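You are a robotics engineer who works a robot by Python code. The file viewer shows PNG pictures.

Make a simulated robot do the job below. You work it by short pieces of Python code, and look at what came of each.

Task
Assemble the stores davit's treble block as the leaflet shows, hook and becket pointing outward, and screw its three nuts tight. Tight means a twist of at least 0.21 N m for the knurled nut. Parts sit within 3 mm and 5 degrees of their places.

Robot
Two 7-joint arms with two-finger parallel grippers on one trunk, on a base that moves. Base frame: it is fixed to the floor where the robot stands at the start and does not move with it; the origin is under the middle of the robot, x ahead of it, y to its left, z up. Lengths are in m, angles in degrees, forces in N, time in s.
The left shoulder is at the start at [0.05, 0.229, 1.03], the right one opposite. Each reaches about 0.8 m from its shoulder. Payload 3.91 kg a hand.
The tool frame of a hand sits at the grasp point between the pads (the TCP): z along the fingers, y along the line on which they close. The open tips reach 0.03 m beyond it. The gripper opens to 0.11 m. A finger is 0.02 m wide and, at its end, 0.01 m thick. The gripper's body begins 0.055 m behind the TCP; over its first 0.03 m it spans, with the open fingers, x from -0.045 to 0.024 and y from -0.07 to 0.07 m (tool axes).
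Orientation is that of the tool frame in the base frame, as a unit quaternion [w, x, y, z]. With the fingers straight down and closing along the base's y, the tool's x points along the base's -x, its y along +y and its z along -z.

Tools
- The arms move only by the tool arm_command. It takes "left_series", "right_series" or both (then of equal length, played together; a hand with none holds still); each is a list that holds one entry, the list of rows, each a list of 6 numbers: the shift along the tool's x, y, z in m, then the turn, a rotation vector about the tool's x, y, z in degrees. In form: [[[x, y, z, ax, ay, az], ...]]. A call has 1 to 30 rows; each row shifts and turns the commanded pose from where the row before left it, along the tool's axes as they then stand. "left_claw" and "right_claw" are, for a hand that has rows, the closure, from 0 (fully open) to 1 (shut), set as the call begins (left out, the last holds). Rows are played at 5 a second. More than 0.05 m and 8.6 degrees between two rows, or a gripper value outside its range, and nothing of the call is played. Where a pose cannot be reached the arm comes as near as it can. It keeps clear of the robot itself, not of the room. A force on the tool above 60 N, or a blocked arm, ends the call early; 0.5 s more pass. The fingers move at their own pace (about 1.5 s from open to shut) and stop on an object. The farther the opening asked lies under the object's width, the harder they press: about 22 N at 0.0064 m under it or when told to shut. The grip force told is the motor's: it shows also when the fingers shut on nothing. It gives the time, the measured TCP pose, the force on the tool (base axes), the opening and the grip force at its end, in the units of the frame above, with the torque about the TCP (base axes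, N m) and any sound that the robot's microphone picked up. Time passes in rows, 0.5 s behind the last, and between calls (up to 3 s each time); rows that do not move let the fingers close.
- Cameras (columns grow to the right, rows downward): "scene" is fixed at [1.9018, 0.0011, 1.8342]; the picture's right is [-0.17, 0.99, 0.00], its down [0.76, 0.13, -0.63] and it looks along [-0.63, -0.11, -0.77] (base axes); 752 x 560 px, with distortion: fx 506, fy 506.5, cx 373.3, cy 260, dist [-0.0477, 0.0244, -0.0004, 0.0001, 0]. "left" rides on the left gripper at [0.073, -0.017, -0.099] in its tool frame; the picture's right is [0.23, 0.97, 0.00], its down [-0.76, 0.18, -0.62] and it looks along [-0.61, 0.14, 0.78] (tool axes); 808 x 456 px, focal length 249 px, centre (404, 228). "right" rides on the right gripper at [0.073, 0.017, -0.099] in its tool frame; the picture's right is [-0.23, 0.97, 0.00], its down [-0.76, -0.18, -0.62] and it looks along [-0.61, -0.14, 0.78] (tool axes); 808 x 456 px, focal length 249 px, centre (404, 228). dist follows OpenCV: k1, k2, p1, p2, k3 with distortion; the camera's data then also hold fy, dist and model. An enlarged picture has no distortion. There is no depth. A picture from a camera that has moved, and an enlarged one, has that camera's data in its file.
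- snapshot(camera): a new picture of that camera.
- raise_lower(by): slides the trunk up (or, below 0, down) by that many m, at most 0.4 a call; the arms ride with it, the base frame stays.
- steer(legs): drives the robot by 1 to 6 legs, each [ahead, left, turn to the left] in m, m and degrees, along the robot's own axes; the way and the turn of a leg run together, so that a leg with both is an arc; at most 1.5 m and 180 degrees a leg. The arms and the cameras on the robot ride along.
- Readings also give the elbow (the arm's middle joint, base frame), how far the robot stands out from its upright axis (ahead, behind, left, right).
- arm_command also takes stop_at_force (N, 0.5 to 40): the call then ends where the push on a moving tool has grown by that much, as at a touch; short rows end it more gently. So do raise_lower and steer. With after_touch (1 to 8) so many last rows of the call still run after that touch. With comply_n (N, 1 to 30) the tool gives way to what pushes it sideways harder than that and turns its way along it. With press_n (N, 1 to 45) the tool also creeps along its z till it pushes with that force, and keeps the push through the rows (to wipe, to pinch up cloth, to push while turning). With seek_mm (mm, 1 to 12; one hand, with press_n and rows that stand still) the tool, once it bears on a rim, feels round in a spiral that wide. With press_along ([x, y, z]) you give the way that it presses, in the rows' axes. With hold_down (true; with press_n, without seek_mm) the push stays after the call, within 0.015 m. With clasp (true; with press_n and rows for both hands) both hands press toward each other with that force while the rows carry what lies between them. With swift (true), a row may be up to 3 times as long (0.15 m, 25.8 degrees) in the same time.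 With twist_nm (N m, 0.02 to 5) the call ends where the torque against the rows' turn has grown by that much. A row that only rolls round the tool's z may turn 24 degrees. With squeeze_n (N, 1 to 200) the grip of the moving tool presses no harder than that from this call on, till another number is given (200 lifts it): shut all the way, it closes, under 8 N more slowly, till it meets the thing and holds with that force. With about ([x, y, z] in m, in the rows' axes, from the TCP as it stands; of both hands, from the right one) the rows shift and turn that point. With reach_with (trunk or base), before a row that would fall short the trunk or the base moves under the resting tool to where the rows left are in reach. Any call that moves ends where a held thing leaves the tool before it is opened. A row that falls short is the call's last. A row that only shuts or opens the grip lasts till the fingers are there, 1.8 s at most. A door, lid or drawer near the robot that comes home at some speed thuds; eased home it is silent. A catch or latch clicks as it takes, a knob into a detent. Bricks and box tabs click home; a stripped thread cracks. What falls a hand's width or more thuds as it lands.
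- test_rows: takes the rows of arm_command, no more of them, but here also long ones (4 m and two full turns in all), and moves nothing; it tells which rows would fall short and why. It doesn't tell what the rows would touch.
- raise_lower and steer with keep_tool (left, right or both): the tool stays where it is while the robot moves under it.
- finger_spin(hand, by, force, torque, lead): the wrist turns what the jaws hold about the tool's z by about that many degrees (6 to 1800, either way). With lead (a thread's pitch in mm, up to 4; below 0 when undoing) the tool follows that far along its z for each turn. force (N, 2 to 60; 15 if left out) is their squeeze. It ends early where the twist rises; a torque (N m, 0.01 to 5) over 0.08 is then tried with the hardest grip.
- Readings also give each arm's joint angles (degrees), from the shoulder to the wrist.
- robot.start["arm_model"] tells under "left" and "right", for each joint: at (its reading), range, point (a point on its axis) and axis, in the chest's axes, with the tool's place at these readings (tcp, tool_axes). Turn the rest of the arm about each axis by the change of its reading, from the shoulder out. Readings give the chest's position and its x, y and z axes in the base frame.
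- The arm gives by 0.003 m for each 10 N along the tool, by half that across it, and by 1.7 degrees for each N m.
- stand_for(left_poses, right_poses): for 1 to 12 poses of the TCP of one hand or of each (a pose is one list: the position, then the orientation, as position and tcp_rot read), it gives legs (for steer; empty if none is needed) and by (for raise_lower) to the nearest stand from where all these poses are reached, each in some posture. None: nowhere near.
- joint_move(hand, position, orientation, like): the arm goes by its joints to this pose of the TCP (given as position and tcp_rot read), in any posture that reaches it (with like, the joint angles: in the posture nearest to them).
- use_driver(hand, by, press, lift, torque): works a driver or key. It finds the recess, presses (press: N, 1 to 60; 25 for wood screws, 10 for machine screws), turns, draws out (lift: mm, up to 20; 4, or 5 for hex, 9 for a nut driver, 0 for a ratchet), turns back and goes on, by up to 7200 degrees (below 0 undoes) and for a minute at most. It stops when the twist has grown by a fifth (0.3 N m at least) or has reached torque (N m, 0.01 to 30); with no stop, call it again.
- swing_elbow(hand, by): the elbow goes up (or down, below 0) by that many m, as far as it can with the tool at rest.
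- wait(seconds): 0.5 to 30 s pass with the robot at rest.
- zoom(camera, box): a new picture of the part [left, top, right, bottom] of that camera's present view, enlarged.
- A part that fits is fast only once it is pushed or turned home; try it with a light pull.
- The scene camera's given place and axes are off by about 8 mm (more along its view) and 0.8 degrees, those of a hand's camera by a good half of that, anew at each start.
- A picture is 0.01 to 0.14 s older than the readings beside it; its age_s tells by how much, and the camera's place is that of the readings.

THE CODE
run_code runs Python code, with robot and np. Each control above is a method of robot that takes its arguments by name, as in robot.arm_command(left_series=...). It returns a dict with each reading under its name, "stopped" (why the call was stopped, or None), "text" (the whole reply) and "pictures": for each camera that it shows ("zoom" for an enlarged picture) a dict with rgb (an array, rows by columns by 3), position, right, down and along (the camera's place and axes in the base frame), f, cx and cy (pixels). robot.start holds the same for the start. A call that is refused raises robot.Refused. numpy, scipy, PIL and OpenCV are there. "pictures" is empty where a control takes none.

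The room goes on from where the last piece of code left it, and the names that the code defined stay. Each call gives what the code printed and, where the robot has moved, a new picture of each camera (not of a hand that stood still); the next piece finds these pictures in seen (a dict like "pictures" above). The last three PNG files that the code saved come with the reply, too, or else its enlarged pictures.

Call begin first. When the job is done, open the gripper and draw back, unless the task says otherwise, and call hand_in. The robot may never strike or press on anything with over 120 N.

Request:
begin()

```text
The code runs in /workdir/runs/start0.
clock: 0.0
left_position: [0.4156, 0.1519, 1.0518]
left_tcp_rot: [-0.001, 0.0, 1.0, 0.0]
left_wrist_force: [-0.5, -0.4, 0.2]
left_ft_torque: [0.0, 0.02, 0.02]
left_grip_width: 0.11
left_grip_force: 0.1
left_joint angles: [107.4, 36.4, -73.0, 98.5, -70.6, 114.1, -111.5]
left_elbow: [0.2991, 0.395, 1.1122]
right_position: [0.3638, -0.2026, 1.0506]
right_tcp_rot: [0.0, -0.001, 1.0, 0.0]
right_wrist_force: [-0.2, 0.3, 0.1]
right_ft_torque: [-0.02, 0.02, 0.02]
right_grip_width: 0.11
right_grip_force: 0.0
right_joint angles: [108.4, 48.4, -70.8, 110.9, -64.7, 115.2, -109.7]
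right_elbow: [0.257, -0.4482, 1.108]
trunk travel left (down, up): [-0.25, 0.253]
robot x, y, heading: [-0.0026, -0.005, -0.0]
stands out: [0.46, 0.295, 0.465, 0.516]
chest position: [-0.0005, -0.0008, 1.0302]
chest axes: [[1.0, 0.0, 0.0], [0.0, 1.0, 0.0], [0.0, 0.0, 1.0]]
at 0 s; pictures: scene, right, left
```

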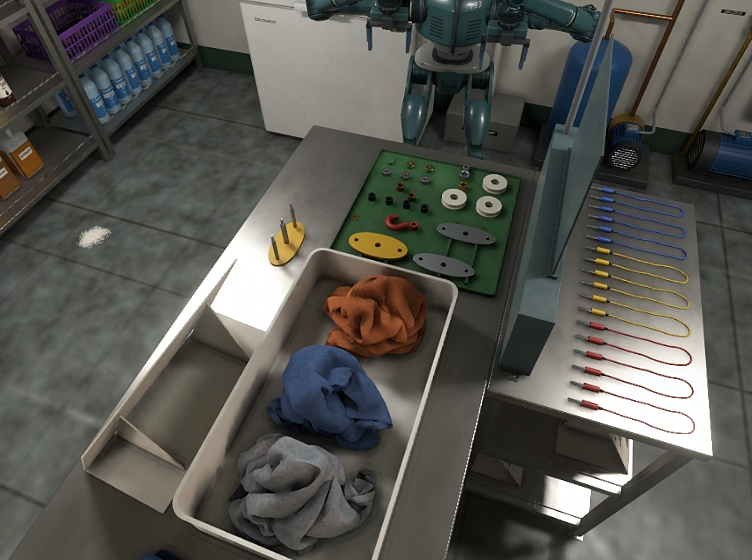

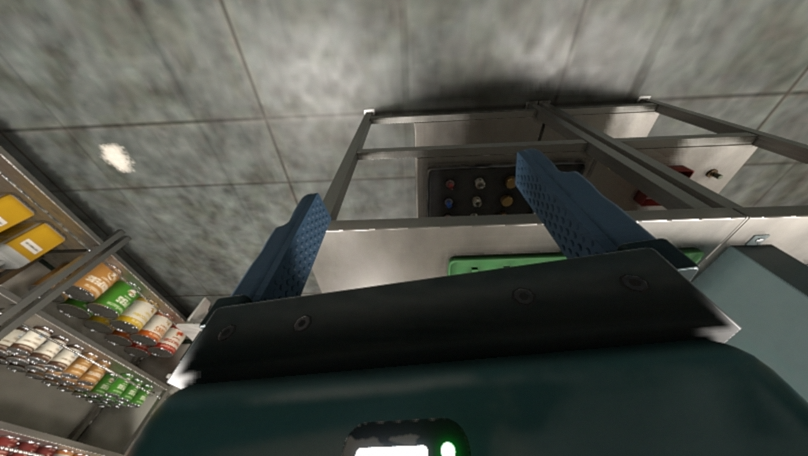

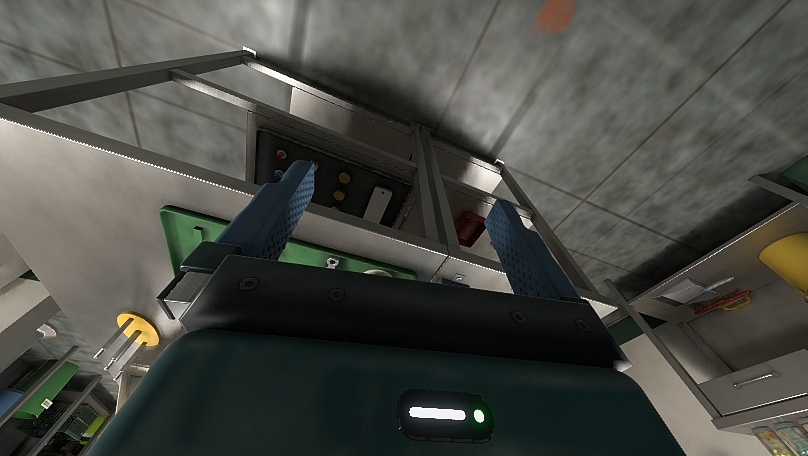

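```python
print(robot.start.keys())
print(robot.start['arm_model'])
r=robot.zoom(camera='scene', box=[330,140,530,300])
r=robot.zoom(camera='scene', box=[240,180,340,280])
r=robot.zoom(camera='scene', box=[480,0,700,300])
```

```text
dict_keys(['stopped', 'text', 'clock', 'left_position', 'left_tcp_rot', 'left_wrist_force', 'left_ft_torque', 'left_grip_width', 'left_grip_force', 'left_joint angles', 'left_elbow', 'right_position', 'right_tcp_rot', 'right_wrist_force', 'right_ft_torque', 'right_grip_width', 'right_grip_force', 'right_joint angles', 'right_elbow', 'trunk travel left (down, up)', 'robot x, y, heading', 'stands out', 'chest position', 'chest axes', 'pictures', 'arm_model'])
{'left': {'at': [107.37, 36.36, -73.03, 98.49, -70.59, 114.06, -111.49], 'range': [[-66.0, 170.0], [-23.0, 147.0], [-147.0, 147.0], [2.0, 144.0], [-164.0, 164.0], [-115.0, 115.0], [-172.0, 172.0]], 'point': [[0.05, 0.1646, 0.0], [0.05, 0.229, 0.0], [0.1215, 0.2841, 0.0224], [0.2973, 0.3974, 0.0835], [0.3461, 0.3253, 0.1287], [0.4146, 0.152, 0.2118], [0.4146, 0.1521, 0.1568]], 'axis': [[0.0, -1.0, 0.0], [-0.2986, 0.0, 0.9544], [-0.7686, -0.5928, -0.2404], [0.4507, -0.2351, -0.8611], [-0.3356, 0.8493, -0.4075], [0.93, 0.3677, 0.0004], [-0.0004, -0.0003, 1.0]], 'slides': [False, False, False, False, False, False, False], 'tcp': [0.4146, 0.1521, 0.0218], 'tool_axes': [[-1.0, -0.0015, -0.0004], [-0.0015, 1.0, 0.0003], [0.0004, 0.0003, -1.0]]}, 'right': {'at': [108.37, 48.42, -70.79, 110.89, -64.75, 115.16, -109.68], 'range': [[-66.0, 170.0], [-23.0, 147.0], [-147.0, 147.0], [2.0, 144.0], [-164.0, 164.0], [-115.0, 115.0], [-172.0, 172.0]], 'point': [[0.05, -0.1646, 0.0], [0.05, -0.229, 0.0], [0.1086, -0.2986, 0.0194], [0.2566, -0.4484, 0.0755], [0.3017, -0.3761, 0.1241], [0.3639, -0.2022, 0.2108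], [0.3639, -0.2022, 0.1558]], 'axis': [[0.0, -1.0, 0.0], [0.3151, 0.0, -0.9491], [0.6298, -0.748, 0.2091], [-0.5311, -0.2183, 0.8187], [0.3049, 0.8523, 0.4251], [-0.9416, 0.3368, 0.0], [-0.0001, -0.0001, -1.0]], 'slides': [False, False, False, False, False, False, False], 'tcp': [0.3638, -0.2022, 0.0208], 'tool_axes': [[-1.0, 0.0, 0.0001], [0.0, 1.0, -0.0001], [-0.0001, -0.0001, -1.0]]}}
at 0 s; pictures: 002_zoom.png, 003_zoom.png, 004_zoom.png
```

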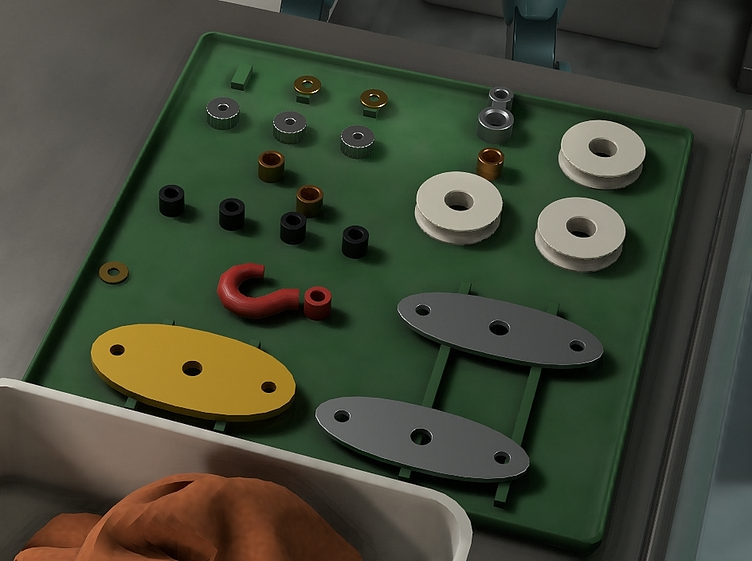

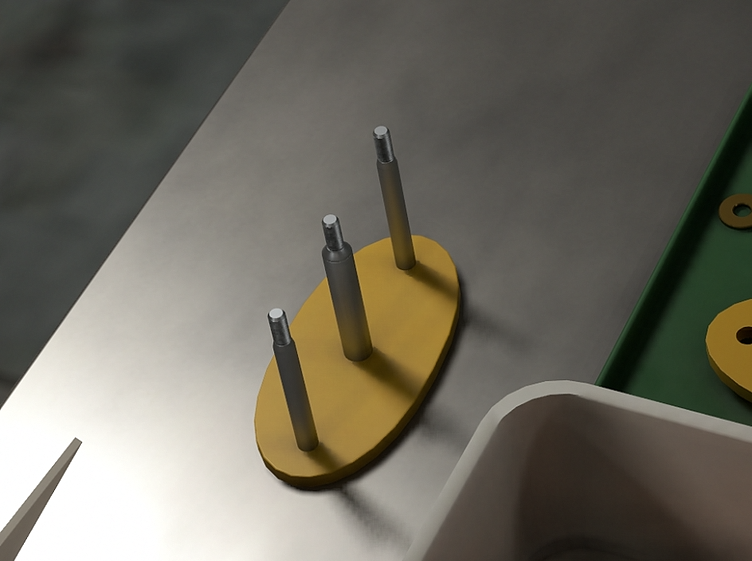

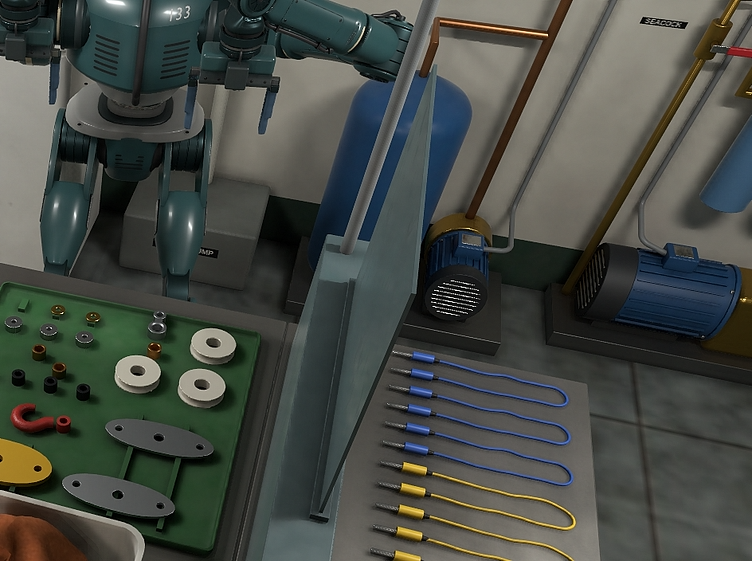

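```python
import numpy as np, cv2
from scipy.spatial.transform import Rotation as Rot
from PIL import Image
np.set_printoptions(precision=4, suppress=True, linewidth=150)
def ray(p,u,v):
    f=p['f']; fy=p.get('fy',f)
    x=(u-p['cx'])/f; y=(v-p['cy'])/fy
    if p.get('dist') is not None and np.any(np.array(p['dist'])!=0):
        K=np.array([[f,0,p['cx']],[0,fy,p['cy']],[0,0,1]])
        x,y=cv2.undistortPoints(np.array([[[u,v]]],float),K,np.array(p['dist'],float))[0,0]
    d=np.array(p['right'])*x+np.array(p['down'])*y+np.array(p['along'])
    return np.array(p['position'],float), d/np.linalg.norm(d)
def onz(p,u,v,z):
    o,d=ray(p,u,v); return o+d*(z-o[2])/d[2]
def tri(rays):
    A=np.zeros((3,3));b=np.zeros(3)
    for o,d in rays:
        M=np.eye(3)-np.outer(d,d);A+=M;b+=M@o
    X=np.linalg.solve(A,b)
    return X,[float(np.linalg.norm(np.cross(X-o,d))) for o,d in rays]
def proj(p,X):
    d=np.array(X)-np.array(p['position'])
    x=d@np.array(p['right']);y=d@np.array(p['down']);z=d@np.array(p['along'])
    x/=z;y/=z
    if p.get('dist') is not None:
        k1,k2,p1,p2,k3=p['dist'];r2=x*x+y*y;c=1+k1*r2+k2*r2**2+k3*r2**3
        x,y=x*c+2*p1*x*y+p2*(r2+2*x*x), y*c+p1*(r2+2*y*y)+2*p2*x*y
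    return np.array([p['cx']+p['f']*x,p['cy']+p.get('fy',p['f'])*y])
P=robot.start['pictures']
for k in P: print(k,{a:b for a,b in P[k].items() if a!='rgb'})
# tray corner near-right
print(tri([ray(P['scene'],383,150),ray(P['right'],449,258),ray(P['left'],162,207)]))
print(tri([ray(P['scene'],313,125),ray(P['right'],326,230)]))
print(tri([ray(P['scene'],522,178),ray(P['left'],417,272)]))
print(tri([ray(P['scene'],292,205),ray(P['left'],96,358)]))
```

```text
scene {'position': array([1.9018, 0.0011, 1.8342]), 'right': array([-0.1657,  0.9862,  0.    ]), 'down': array([ 0.762 ,  0.128 , -0.6348]), 'along': array([-0.626 , -0.1052, -0.7727]), 'f': 506.0, 'cx': 373.3, 'cy': 260.0, 'fy': 506.5, 'dist': array([-0.0477,  0.0244, -0.0004,  0.0001,  0.    ]), 'model': 'radial', 'age_s': 0.039}
right {'position': array([ 0.2897, -0.1842,  1.1493]), 'right': array([0.2268, 0.9739, 0.0002]), 'down': array([ 0.7617, -0.1775,  0.6231]), 'along': array([ 0.6069, -0.1411, -0.7822]), 'f': 249.2, 'cx': 404.0, 'cy': 228.0, 'age_s': 0.05}
left {'position': array([0.3418, 0.1355, 1.149 ]), 'right': array([-0.2303,  0.9731, -0.0004]), 'down': array([0.7611, 0.1803, 0.623 ]), 'along': array([ 0.6063,  0.1432, -0.7822]), 'f': 249.2, 'cx': 404.0, 'cy': 228.0, 'age_s': 0.033}
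(array([ 0.6355, -0.1796,  0.8237]), [0.0010336206203610187, 0.004031906133224423, 0.0036668321271810396])
(array([ 0.5363, -0.4112,  0.805 ]), [0.02507394393619005, 0.02507394393619])
(array([0.696 , 0.2479, 0.8229]), [0.002715040961561771, 0.0027150409615616616])
(array([ 1.0078, -0.3633,  0.9126]), [0.0004872280247108013, 0.0004872280247108606])
at 0 s; pictures: none, as the robot has not moved
```

```python
S=P['scene']
for n,(u,v,z) in dict(tablecornerNR=(313,125,.812),tableNL=(545,170,.812),base_c=(287,244,.82),pin1=(294,227,.82),pin3=(281,260,.82),yellow=(378,246,.83),g1=(466,234,.83),g2=(443,265,.83),hook=(398,222,.825),sheave=(495,184,.83),trayFL=(495,297,.82),tubNR=(315,250,.92),tubNL=(457,285,.92),board0=(566,130,.812),board1=(510,372,.812),board2=(512,375,.812)).items():
    print(n,onz(S,u,v,z))
r=robot.zoom(camera='left', box=[404,100,808,400])
r=robot.zoom(camera='right', box=[404,100,808,400])
r=robot.zoom(camera='scene', box=[470,100,630,400])
```

```text
tablecornerNR [ 0.5284 -0.4353  0.812 ]
tableNL [0.6322 0.3247 0.812 ]
base_c [ 1.0639 -0.3731  0.82  ]
pin1 [ 1.0008 -0.371   0.82  ]
pin3 [ 1.1199 -0.3735  0.82  ]
yellow [ 1.0393 -0.1313  0.83  ]
g1 [0.958 0.095 0.83 ]
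g2 [1.0751 0.0424 0.83  ]
hook [ 0.9396 -0.0917  0.825 ]
sheave [0.744  0.1695 0.83  ]
trayFL [1.1465 0.177  0.82  ]
tubNR [ 1.1538 -0.2652  0.92  ]
tubNL [1.2017 0.0744 0.92  ]
board0 [0.4116 0.4053 0.812 ]
board1 [1.3408 0.215  0.812 ]
board2 [1.3475 0.2194 0.812 ]
at 0 s; pictures: 005_zoom.png, 006_zoom.png, 007_zoom.png
```

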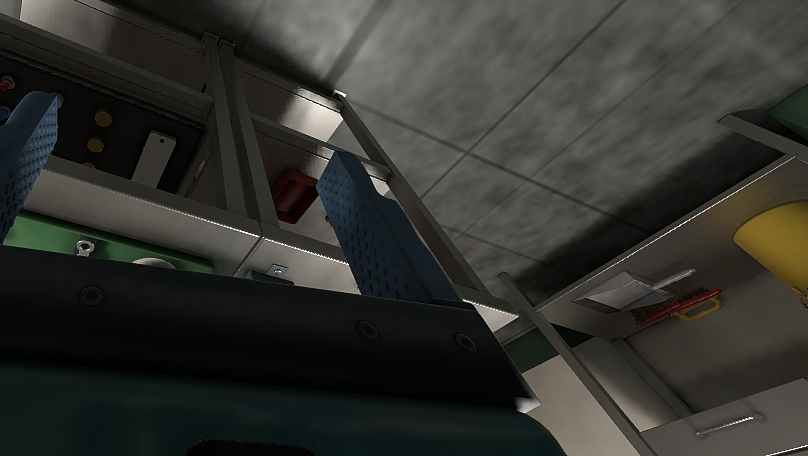

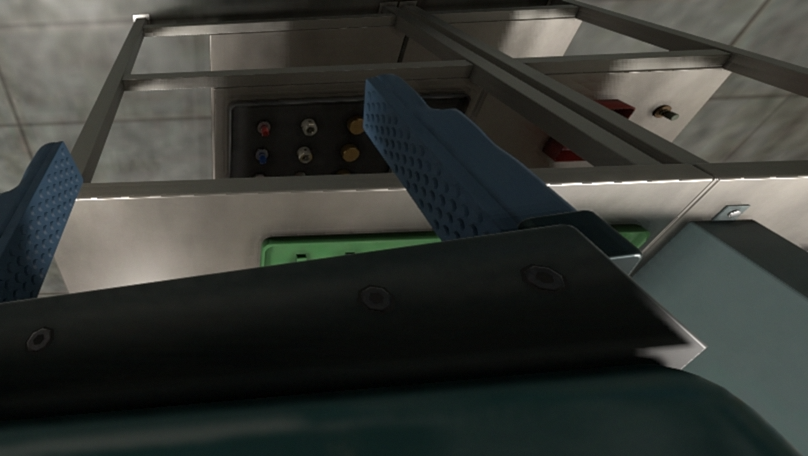

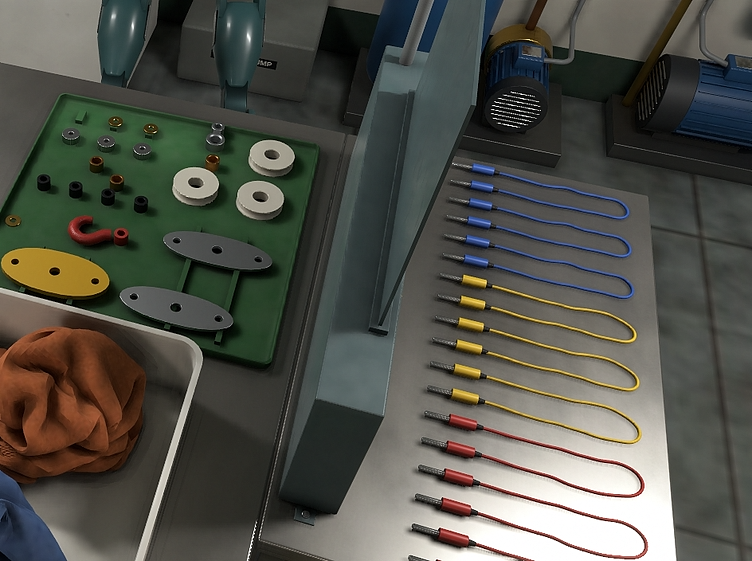

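```python
r=robot.zoom(camera='scene', box=[40,230,340,530])
r=robot.zoom(camera='left', box=[0,260,240,456])
r=robot.zoom(camera='right', box=[100,200,400,400])
```

```text
at 0 s; pictures: 008_zoom.png, 009_zoom.png, 010_zoom.png
```

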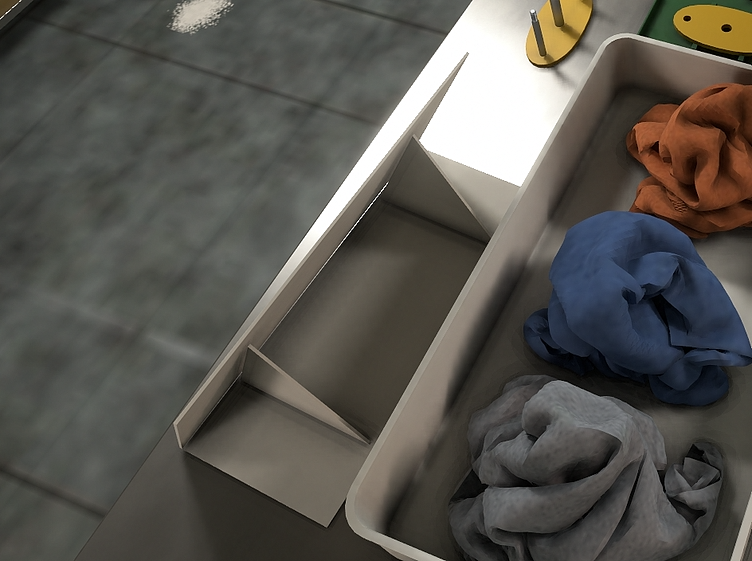

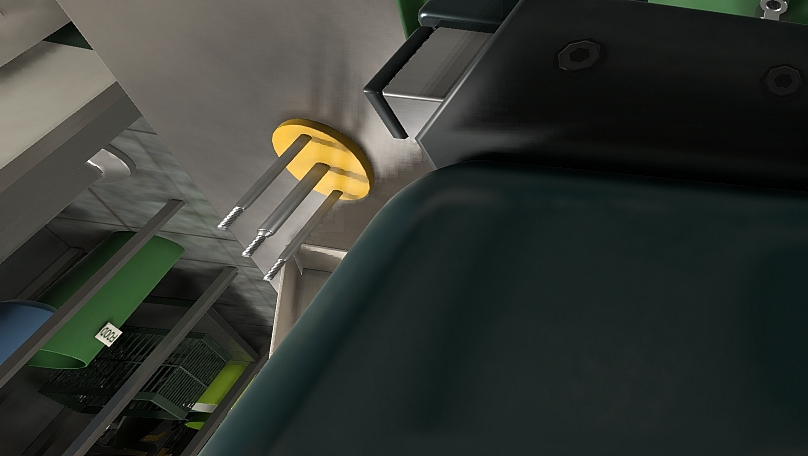

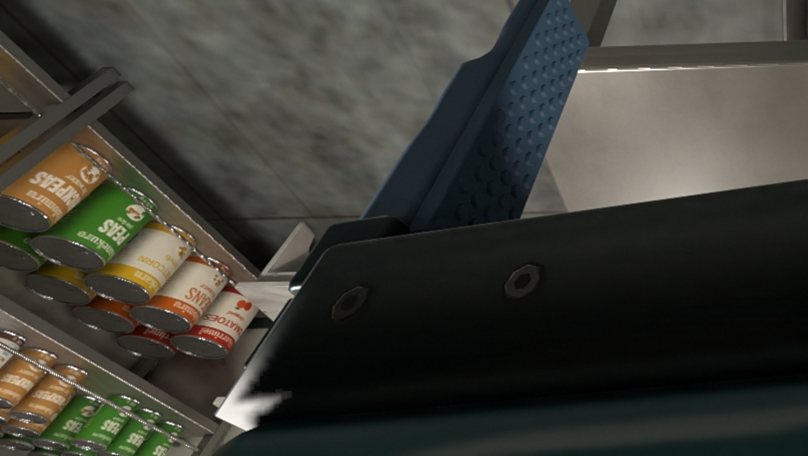

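```python
for n,(u,v,z) in dict(shelfleg1=(201,68,0),shelfleg2=(110,188,0),shelf3=(0,265,0),powder=(95,237,0),freezer0=(266,133,0),tedge1=(313,125,.812),tedge2=(208,290,.812),tedge3=(14,559,.812),standFL=(164,513,.812),standFR=(86,472,.812),img00=(0,400,0),img01=(0,559,0)).items():
    print(n,onz(S,u,v,z))
r=robot.zoom(camera='scene', box=[0,0,330,330])
r=robot.zoom(camera='right', box=[0,0,404,456])
print(robot.start['text'])
```

```text
shelfleg1 [-1.0801 -1.709   0.    ]
shelfleg2 [ 0.1569 -1.7298 -0.    ]
shelf3 [ 0.7402 -1.9899  0.    ]
powder [ 0.4991 -1.628   0.    ]
freezer0 [-0.4407 -1.0393  0.    ]
tedge1 [ 0.5284 -0.4353  0.812 ]
tedge2 [ 1.2382 -0.5304  0.812 ]
tedge3 [ 1.8626 -0.6574  0.812 ]
standFL [ 1.744  -0.4236  0.812 ]
standFR [ 1.701  -0.6074  0.812 ]
img00 [ 1.3513 -1.5638  0.    ]
img01 [ 1.839  -1.2248  0.    ]
clock: 0.0
left_position: [0.4156, 0.1519, 1.0518]
left_tcp_rot: [-0.001, 0.0, 1.0, 0.0]
left_wrist_force: [-0.5, -0.4, 0.2]
left_ft_torque: [0.0, 0.02, 0.02]
left_grip_width: 0.11
left_grip_force: 0.1
left_joint angles: [107.4, 36.4, -73.0, 98.5, -70.6, 114.1, -111.5]
left_elbow: [0.2991, 0.395, 1.1122]
right_position: [0.3638, -0.2026, 1.0506]
right_tcp_rot: [0.0, -0.001, 1.0, 0.0]
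right_wrist_force: [-0.2, 0.3, 0.1]
right_ft_torque: [-0.02, 0.02, 0.02]
right_grip_width: 0.11
right_grip_force: 0.0
right_joint angles: [108.4, 48.4, -70.8, 110.9, -64.7, 115.2, -109.7]
right_elbow: [0.257, -0.4482, 1.108]
trunk travel left (down, up): [-0.25, 0.253]
robot x, y, heading: [-0.0026, -0.005, -0.0]
stands out: [0.46, 0.295, 0.465, 0.516]
chest position: [-0.0005, -0.0008, 1.0302]
chest axes: [[1.0, 0.0, 0.0], [0.0, 1.0, 0.0], [0.0, 0.0, 1.0]]
at 0 s; pictures: 011_zoom.png, 012_zoom.png
```

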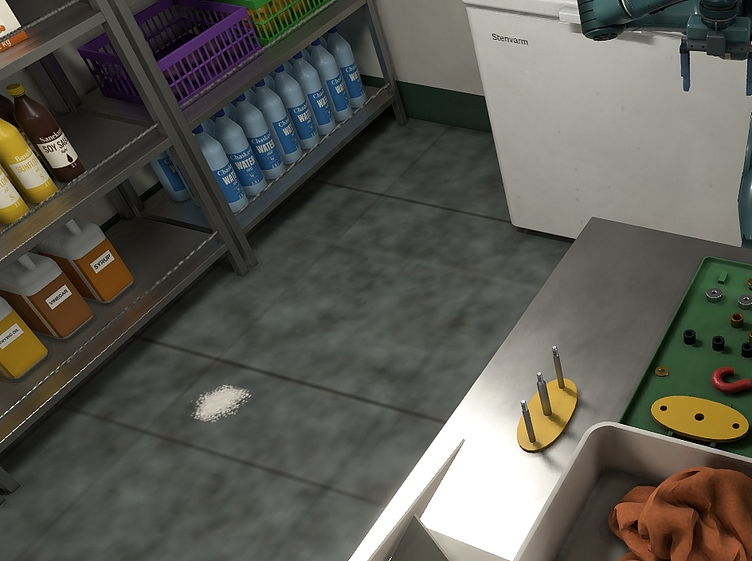

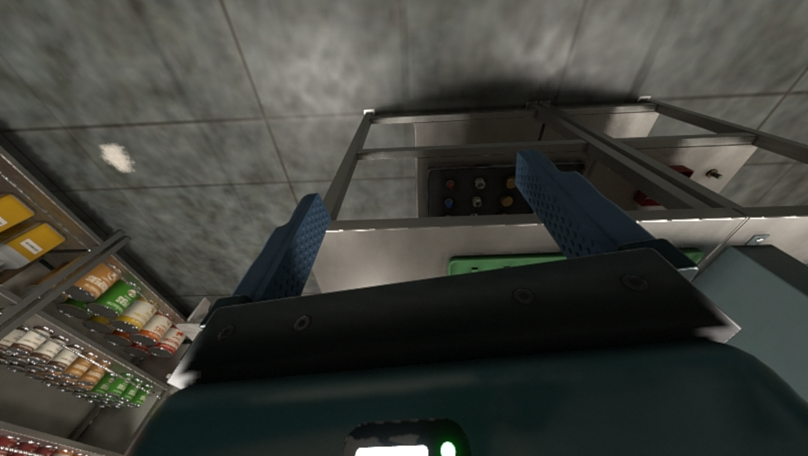

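```python
Z=robot.zoom(camera='scene', box=[0,0,330,330])['pictures']['zoom']
for n,(u,v,z) in dict(l1=(402,124,0),l2=(245,273,0),l3=(12,490,0),fr=(513,230,0),fr2=(572,240,0)).items(): print(n,onz(Z,u,v,z))
qd=[0,0,1,0]
for n,p in dict(g2=[1.075,0.04,0.835],g1=[0.958,0.095,.835],yel=[1.039,-.131,.835],base=[1.064,-.373,.93],sheave=[.744,.17,.83]).items():
    for h in ('left_poses','right_poses'):
        try:
            r=robot.stand_for(**{h:[p+qd]}); print(n,h,r['text'][:300].replace('\n',' | '))
        except Exception as e: print(n,h,e)
```

```text
l1 [-1.0455 -1.6956  0.    ]
l2 [-0.0614 -1.8585  0.    ]
l3 [ 0.8849 -2.0264  0.    ]
fr [-0.4395 -1.0371  0.    ]
fr2 [-0.4187 -0.8157  0.    ]
g2 left_poses legs: [[0.9, -0.675, 0.0]] | by: -0.1
g2 right_poses legs: [[0.3, 0.075, 0.0], [0.0, 0.0, 60.0]] | by: 0.0
g1 left_poses legs: [[0.3, 0.075, 0.0], [0.0, 0.0, -60.0]] | by: 0.0
g1 right_poses legs: [[0.3, 0.225, 0.0], [0.0, 0.0, 30.0]] | by: 0.0
yel left_poses legs: [[0.75, -0.75, 0.0]] | by: 0.0
yel right_poses legs: [[0.3, 0.075, 0.0], [0.0, 0.0, 60.0]] | by: 0.0
base left_poses legs: [[0.6, -0.75, 0.0]] | by: 0.0
base right_poses legs: [[0.675, -0.75, 0.0], [0.0, 0.0, 60.0]] | by: 0.0
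sheave left_poses legs: [[0.225, 0.0, 0.0]] | by: 0.0
sheave right_poses legs: [[0.3, 0.15, 0.0]] | by: 0.0
at 0 s; pictures: scene, 013_zoom.png
```

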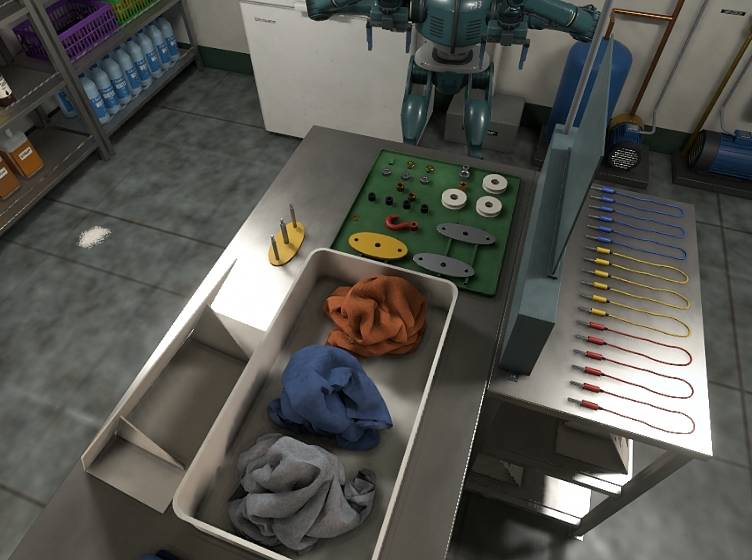

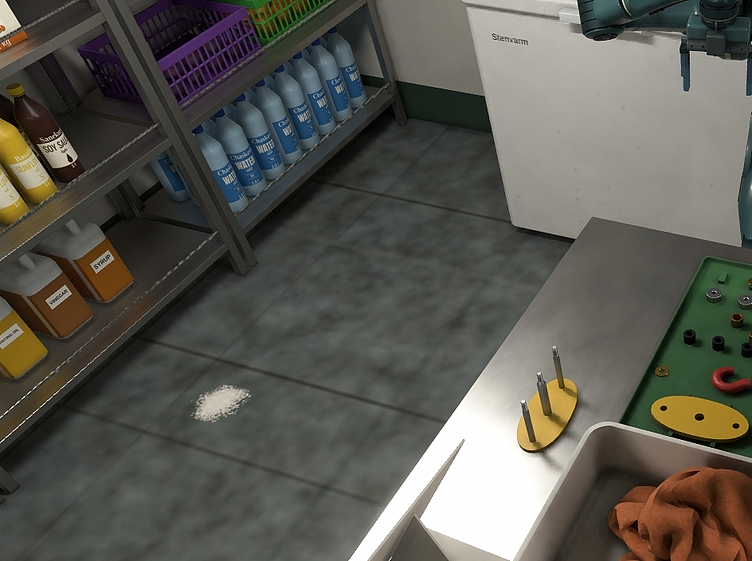

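```python
ST=dict(robot.start)
def upd(r):
    for k,v in r.items():
        if k!='pictures': ST[k]=v
    return r
def q2R(q): return Rot.from_quat([q[1],q[2],q[3],q[0]])
def R2q(R):
    q=R.as_quat(); return [float(q[3]),float(q[0]),float(q[1]),float(q[2])]
def pose(h): return np.array(ST[h+'_position'],float), q2R(ST[h+'_tcp_rot'])
def base(): return np.array(ST['robot x, y, heading'],float)
def drive_to(x,y,**k):
    b=base(); a=np.radians(b[2]); d=np.array([x-b[0],y-b[1]])
    leg=[float(d[0]*np.cos(a)+d[1]*np.sin(a)),float(-d[0]*np.sin(a)+d[1]*np.cos(a)),0]
    r=upd(robot.steer(legs=[leg],**k)); print('drive',base(),r['stopped']); return r
def turn_to(hd,**k):
    d=(hd-base()[2]+180)%360-180
    r=upd(robot.steer(legs=[[0,0,float(d)]],**k)); print('turn',base(),r['stopped']); return r
r=drive_to(0.12,-0.02)
r=drive_to(-0.02,-1.1)
print(r['text'])
```

```text
drive [ 0.1253 -0.0128  0.1   ] None
drive [-0.046  -1.0944 -1.9   ] None
clock: 11.4
left_position: [0.376, -0.9539, 1.0515]
left_tcp_rot: [-0.001, 0.017, 1.0, -0.001]
left_wrist_force: [-1.2, 0.4, 0.3]
left_ft_torque: [-0.01, -0.01, 0.0]
left_grip_width: 0.11
left_grip_force: 0.1
left_joint angles: [107.4, 36.4, -73.0, 98.5, -70.6, 114.1, -111.5]
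left_elbow: [0.2677, -0.7059, 1.1113]
right_position: [0.3132, -1.3064, 1.051]
right_tcp_rot: [0.0, 0.017, 1.0, 0.0]
right_wrist_force: [0.7, -0.1, -0.6]
right_ft_torque: [-0.02, 0.01, 0.0]
right_grip_width: 0.11
right_grip_force: 0.0
right_joint angles: [108.4, 48.4, -70.8, 110.9, -64.7, 115.2, -109.7]
right_elbow: [0.1974, -1.5511, 1.1044]
trunk travel left (down, up): [-0.25, 0.253]
robot x, y, heading: [-0.046, -1.0944, -1.9]
stands out: [0.46, 0.295, 0.466, 0.516]
chest position: [-0.0444, -1.0912, 1.0299]
chest axes: [[0.9994, -0.0332, 0.0001], [0.0332, 0.9994, -0.0002], [-0.0001, 0.0002, 1.0]]
at 11 s; pictures: scene, right, left
```

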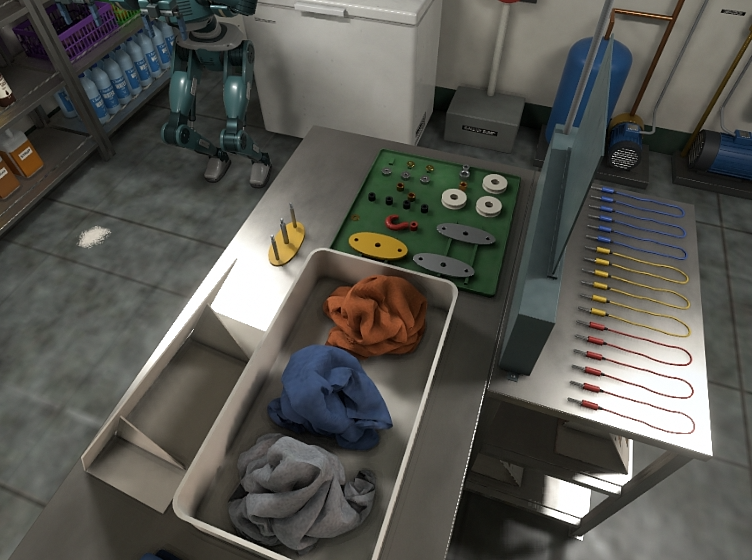

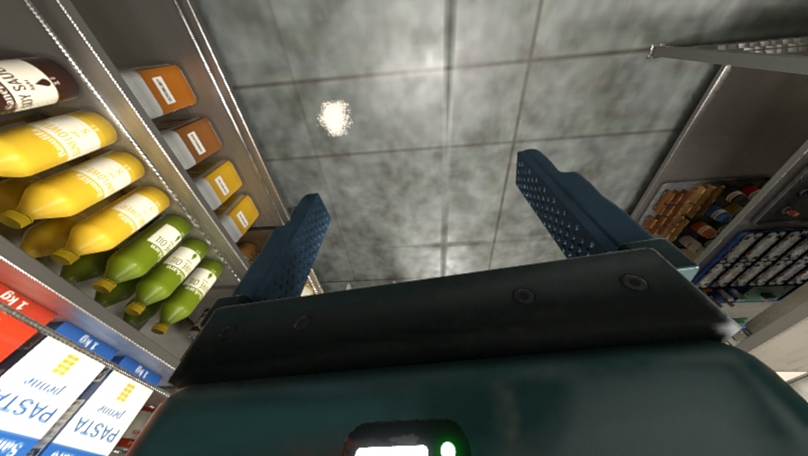

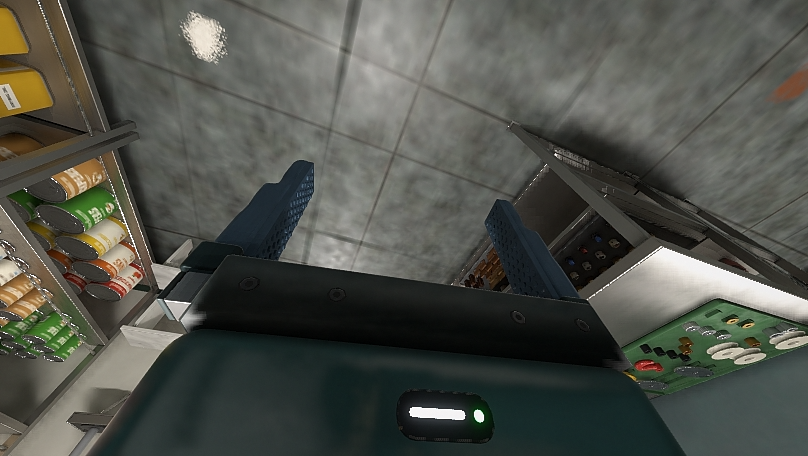

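```python
r=drive_to(1.2,-1.22)
r=turn_to(81)
print(r['text'])
```

```text
drive [ 1.1805 -1.2223 -2.6   ] None
turn [ 1.1817 -1.224  80.7   ] None
clock: 21.5
left_position: [1.1004, -0.7904, 1.0522]
left_tcp_rot: [0.0, -0.648, 0.762, 0.001]
left_wrist_force: [0.3, 0.0, 0.0]
left_ft_torque: [0.01, 0.02, 0.01]
left_grip_width: 0.11
left_grip_force: 0.0
left_joint angles: [107.4, 36.4, -73.0, 98.5, -70.6, 114.0, -111.5]
left_elbow: [0.8408, -0.8643, 1.1138]
right_position: [1.4413, -0.8979, 1.051]
right_tcp_rot: [0.0, -0.647, 0.763, 0.0]
right_wrist_force: [-0.4, 0.7, -0.1]
right_ft_torque: [-0.01, 0.01, 0.02]
right_grip_width: 0.11
right_grip_force: 0.1
right_joint angles: [108.4, 48.4, -70.8, 110.9, -64.7, 115.2, -109.7]
right_elbow: [1.6686, -1.0432, 1.1065]
trunk travel left (down, up): [-0.25, 0.253]
robot x, y, heading: [1.1817, -1.224, 80.7]
stands out: [0.46, 0.295, 0.465, 0.516]
chest position: [1.1832, -1.2229, 1.0292]
chest axes: [[0.1632, 0.9866, 0.0], [-0.9866, 0.1632, 0.0001], [0.0001, 0.0, 1.0]]
at 21 s; pictures: scene, right, left
```

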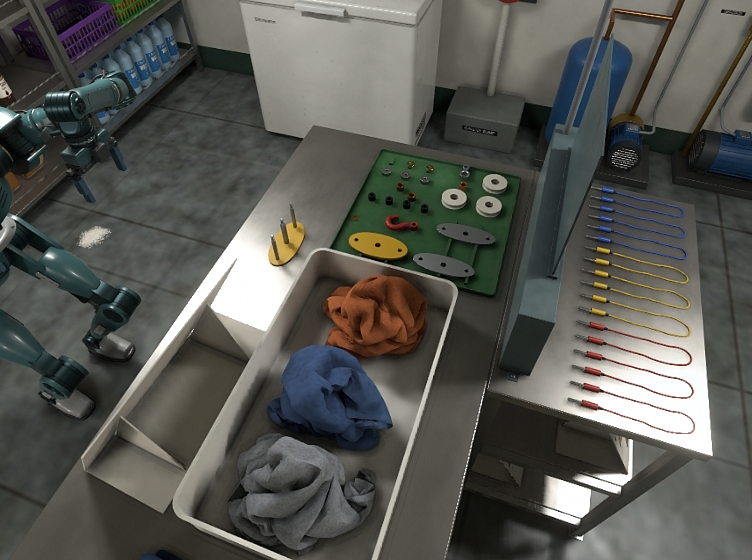

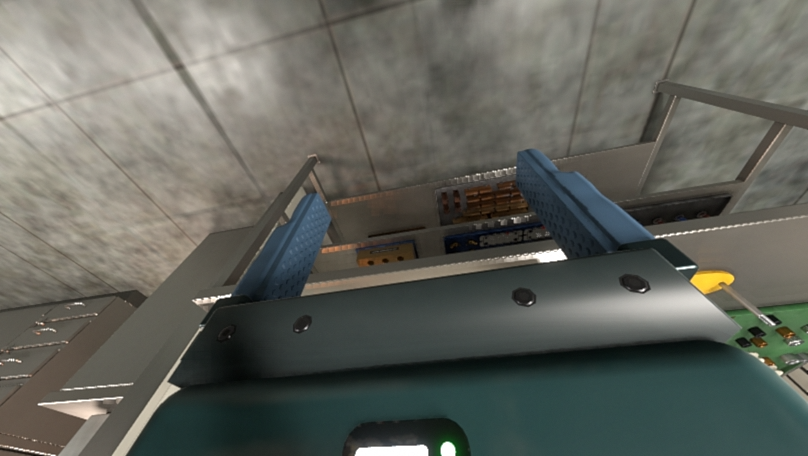

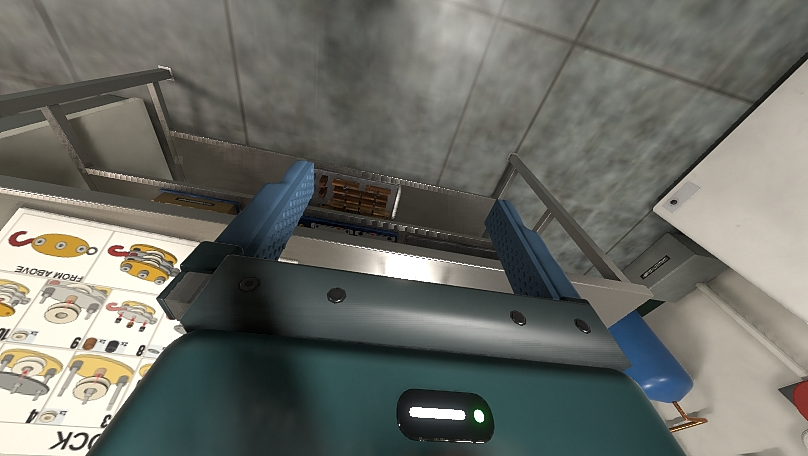

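```python
RD=q2R([0,0,1,0])
def Rd(yaw,pitch=0,roll=0):
    # fingers down; yaw like the heading; pitch>0 tips the fingers forward
    return Rot.from_euler('z',yaw,degrees=True)*RD*Rot.from_euler('y',-pitch,degrees=True)*Rot.from_euler('x',roll,degrees=True)
def mkrows(p0,R0,p1,R1,step=0.03,astep=7.0,nmin=1):
    p0=np.array(p0,float);p1=np.array(p1,float)
    rv=(R0.inv()*R1).as_rotvec()
    n=max(nmin,int(np.ceil(np.linalg.norm(p1-p0)/step)),int(np.ceil(np.degrees(np.linalg.norm(rv))/astep)))
    rows=[]
    for i in range(n):
        Ri=R0*Rot.from_rotvec(rv*i/n)
        rows.append([float(a) for a in list(Ri.inv().apply((p1-p0)/n))+list(np.degrees(rv)/n)])
    return rows
def test(h,p,R):
    p0,R0=pose(h); rows=mkrows(p0,R0,p,R,0.045,8)
    return robot.test_rows(**{h+'_series':[rows[:30]]})['text']
def move(h,p=None,R=None,step=0.03,astep=7.0,claw=None,quiet=False,**k):
    p0,R0=pose(h)
    if p is None: p=p0
    if R is None: R=R0
    rows=mkrows(p0,R0,p,R,step,astep)
    for i in range(0,len(rows),30):
        a={h+'_series':[rows[i:i+30]]}
        if claw is not None: a[h+'_claw']=claw
        r=upd(robot.arm_command(**a,**k))
        if r['stopped']: break
    p1,R1=pose(h)
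    if not quiet: print(h,'at',p1,'err mm',np.round((p1-np.array(p))*1000,1),'ang %.1f'%np.degrees((R1.inv()*R).magnitude()),'F',r[h+'_wrist_force'],'w',r[h+'_grip_width'],'stop:',r['stopped'])
    return r
def save(rgb,name,rot=False):
    a=np.array(rgb)
    if rot: a=a[::-1,::-1]
    Image.fromarray(a.astype(np.uint8)).save(name)
print(test('right',[1.43,-0.80,1.04],Rd(81,68)))
r=move('right',[1.43,-0.80,1.04],Rd(81,68))
print(r['text'])
```

```text
every row is in reach
right at [ 1.4312 -0.7995  1.0384] err mm [ 1.2  0.5 -1.6] ang 0.4 F [-0.5, -0.1, -0.4] w 0.11 stop: None
clock: 23.9
left_position: [1.1002, -0.7904, 1.0522]
left_tcp_rot: [0.0, -0.648, 0.762, 0.001]
left_wrist_force: [0.3, 0.8, 0.1]
left_ft_torque: [-0.02, 0.0, 0.01]
left_grip_width: 0.11
left_grip_force: 0.0
left_joint angles: [107.4, 36.3, -73.0, 98.4, -70.6, 114.1, -111.5]
left_elbow: [0.8408, -0.8643, 1.1138]
right_position: [1.4312, -0.7995, 1.0384]
right_tcp_rot: [0.428, -0.537, 0.631, 0.362]
right_wrist_force: [-0.5, -0.1, -0.4]
right_ft_torque: [-0.03, 0.02, 0.02]
right_grip_width: 0.11
right_grip_force: 0.0
right_joint angles: [106.3, 55.1, -87.2, 138.7, -139.5, 86.0, -95.6]
right_elbow: [1.6848, -1.0707, 1.0854]
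right joints allow a turn about the tool's z of: [310.0, -110.0]
trunk travel left (down, up): [-0.25, 0.253]
robot x, y, heading: [1.1817, -1.224, 80.7]
stands out: [0.492, 0.295, 0.465, 0.531]
chest position: [1.1831, -1.2228, 1.0288]
chest axes: [[0.163, 0.9866, -0.0001], [-0.9866, 0.163, -0.0001], [0.0, 0.0001, 1.0]]
at 24 s; pictures: scene, right
```

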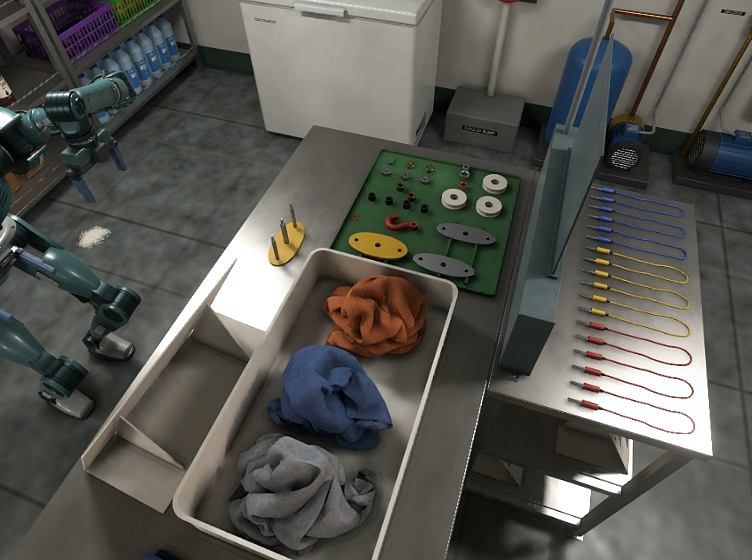

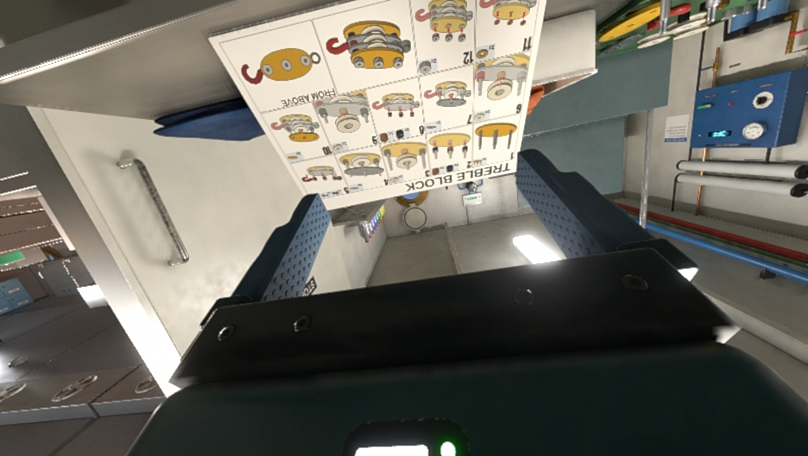

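```python
r=move('right',[1.44,-0.76,1.01],Rd(81,56))
def zoom(cam,box,name=None,rot=False):
    z=robot.zoom(camera=cam,box=[float(b) for b in box])['pictures']['zoom']
    if name: save(z['rgb'],name,rot)
    return z
p=r['pictures']['right']; save(p['rgb'],'a.png',True)
z=zoom('right',[200,20,600,260],'b.png',True)
```

```text
right at [ 1.4397 -0.7607  1.0111] err mm [-0.3 -0.7  1.1] ang 0.7 F [0.4, 0.0, 0.5] w 0.11 stop: None
Traceback (most recent call last):
  File "code10", line 7, in <module>
    p=r['pictures']['right']; save(p['rgb'],'a.png',True)
      ~~~~~~~~~~~~~^^^^^^^^^
KeyError: 'right'
at 25 s; pictures: scene, right
```

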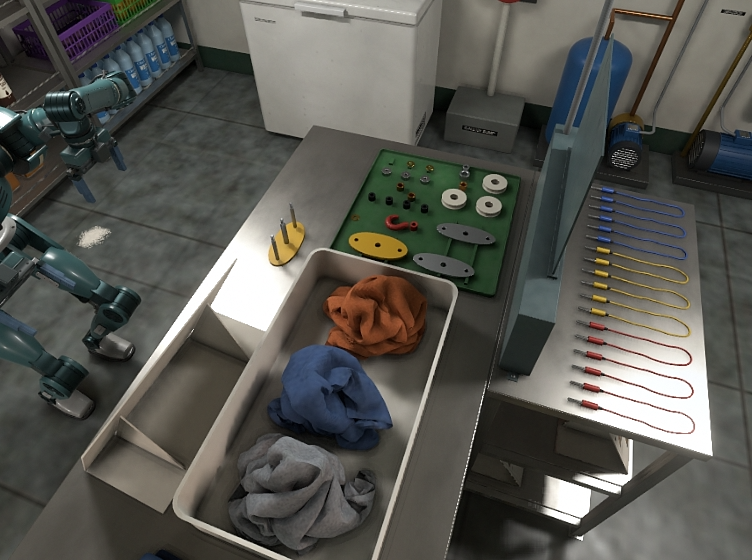

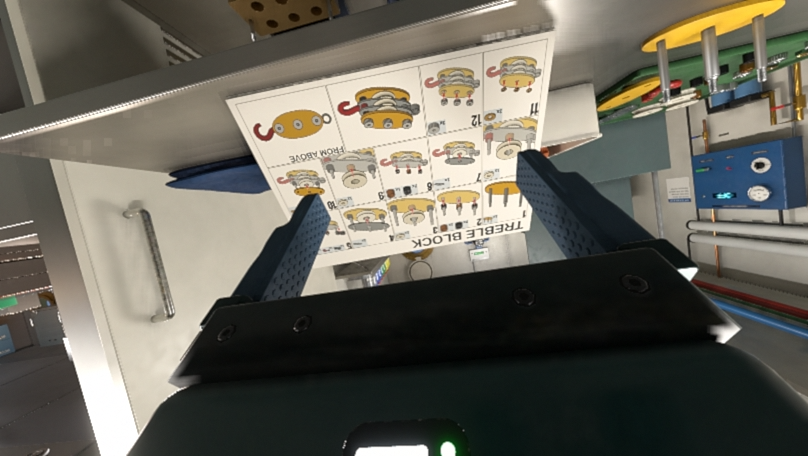

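```python
def zoom(cam,box,name=None,rot=False):
    z=robot.zoom(camera=cam,box=[float(b) for b in box])['pictures']['zoom']
    if name: save(z['rgb'],name,rot)
    return z
def snap(cam): return robot.snapshot(camera=cam)['pictures'][cam]
pA=seen['right']
r=move('right',[1.43,-0.76,1.075],Rd(81,62))
pB=snap('right')
save(pB['rgb'],'a.png')
```

```text
right at [ 1.4278 -0.7624  1.0754] err mm [-2.2 -2.4  0.4] ang 0.7 F [0.4, -0.4, 0.3] w 0.11 stop: None
at 26 s; pictures: scene, right, a.png
```

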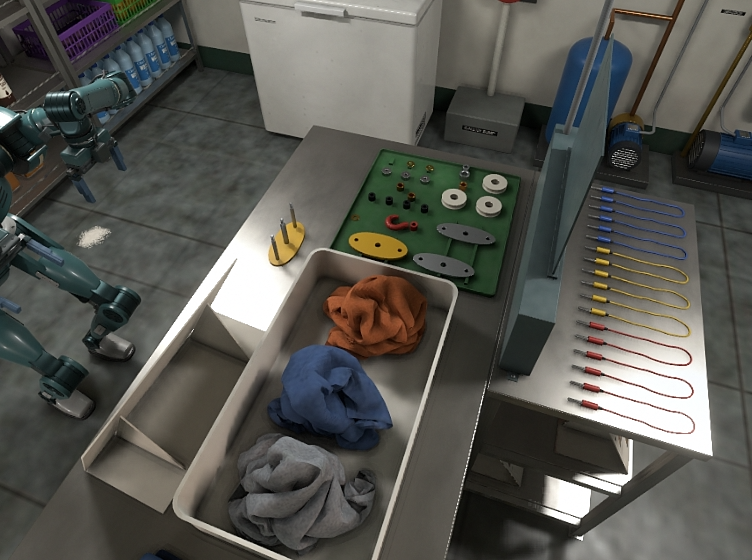

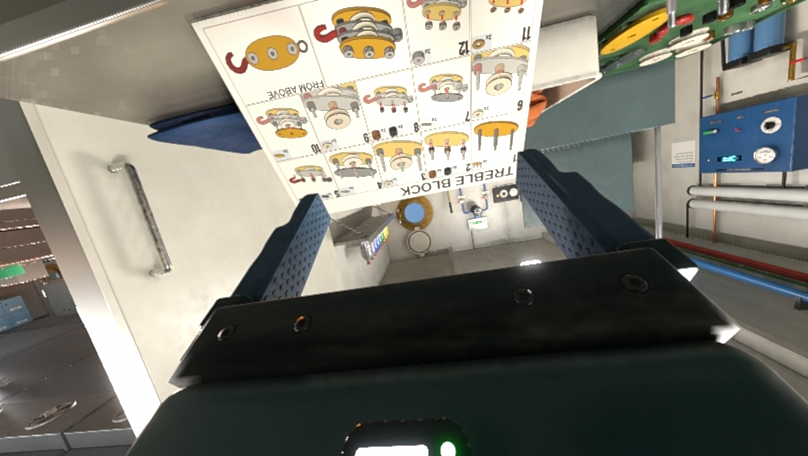

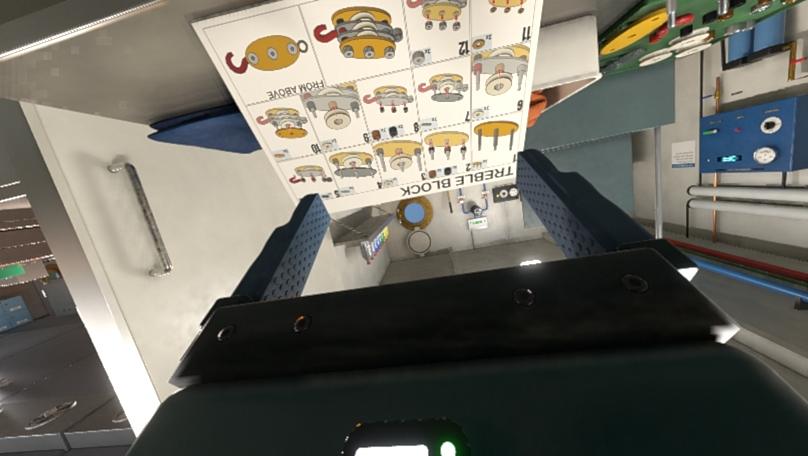

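```python
z=zoom('right',[405,105,535,195],'a.png',True)
z=zoom('right',[325,120,455,205],'b.png',True)
z=zoom('right',[250,120,380,205],'c.png',True)
```

```text
at 26 s; pictures: a.png, b.png, c.png
```

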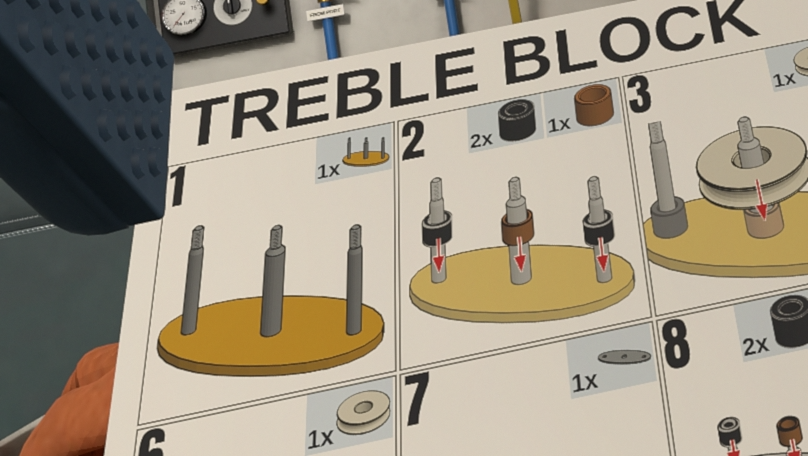

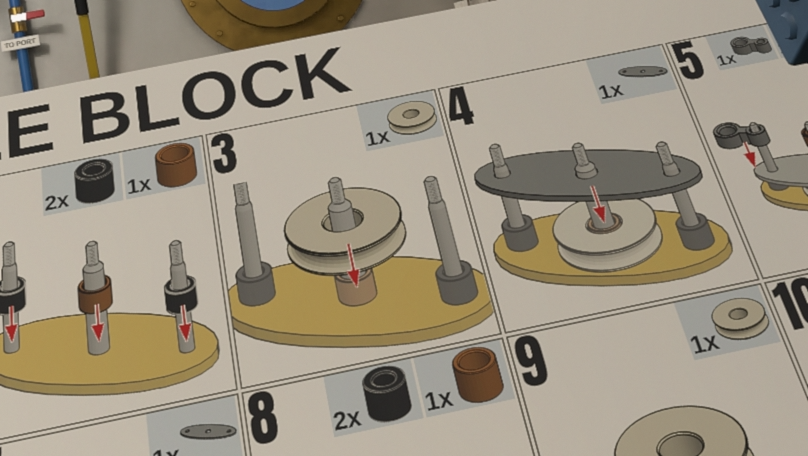

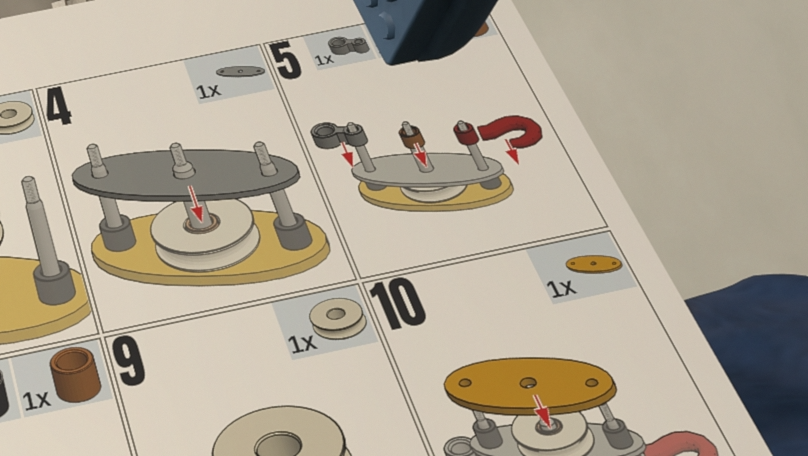

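```python
z=zoom('right',[405,40,545,130],'a.png',True)
z=zoom('right',[300,65,440,150],'b.png',True)
z=zoom('right',[235,80,375,165],'c.png',True)
```

```text
at 26 s; pictures: a.png, b.png, c.png
```

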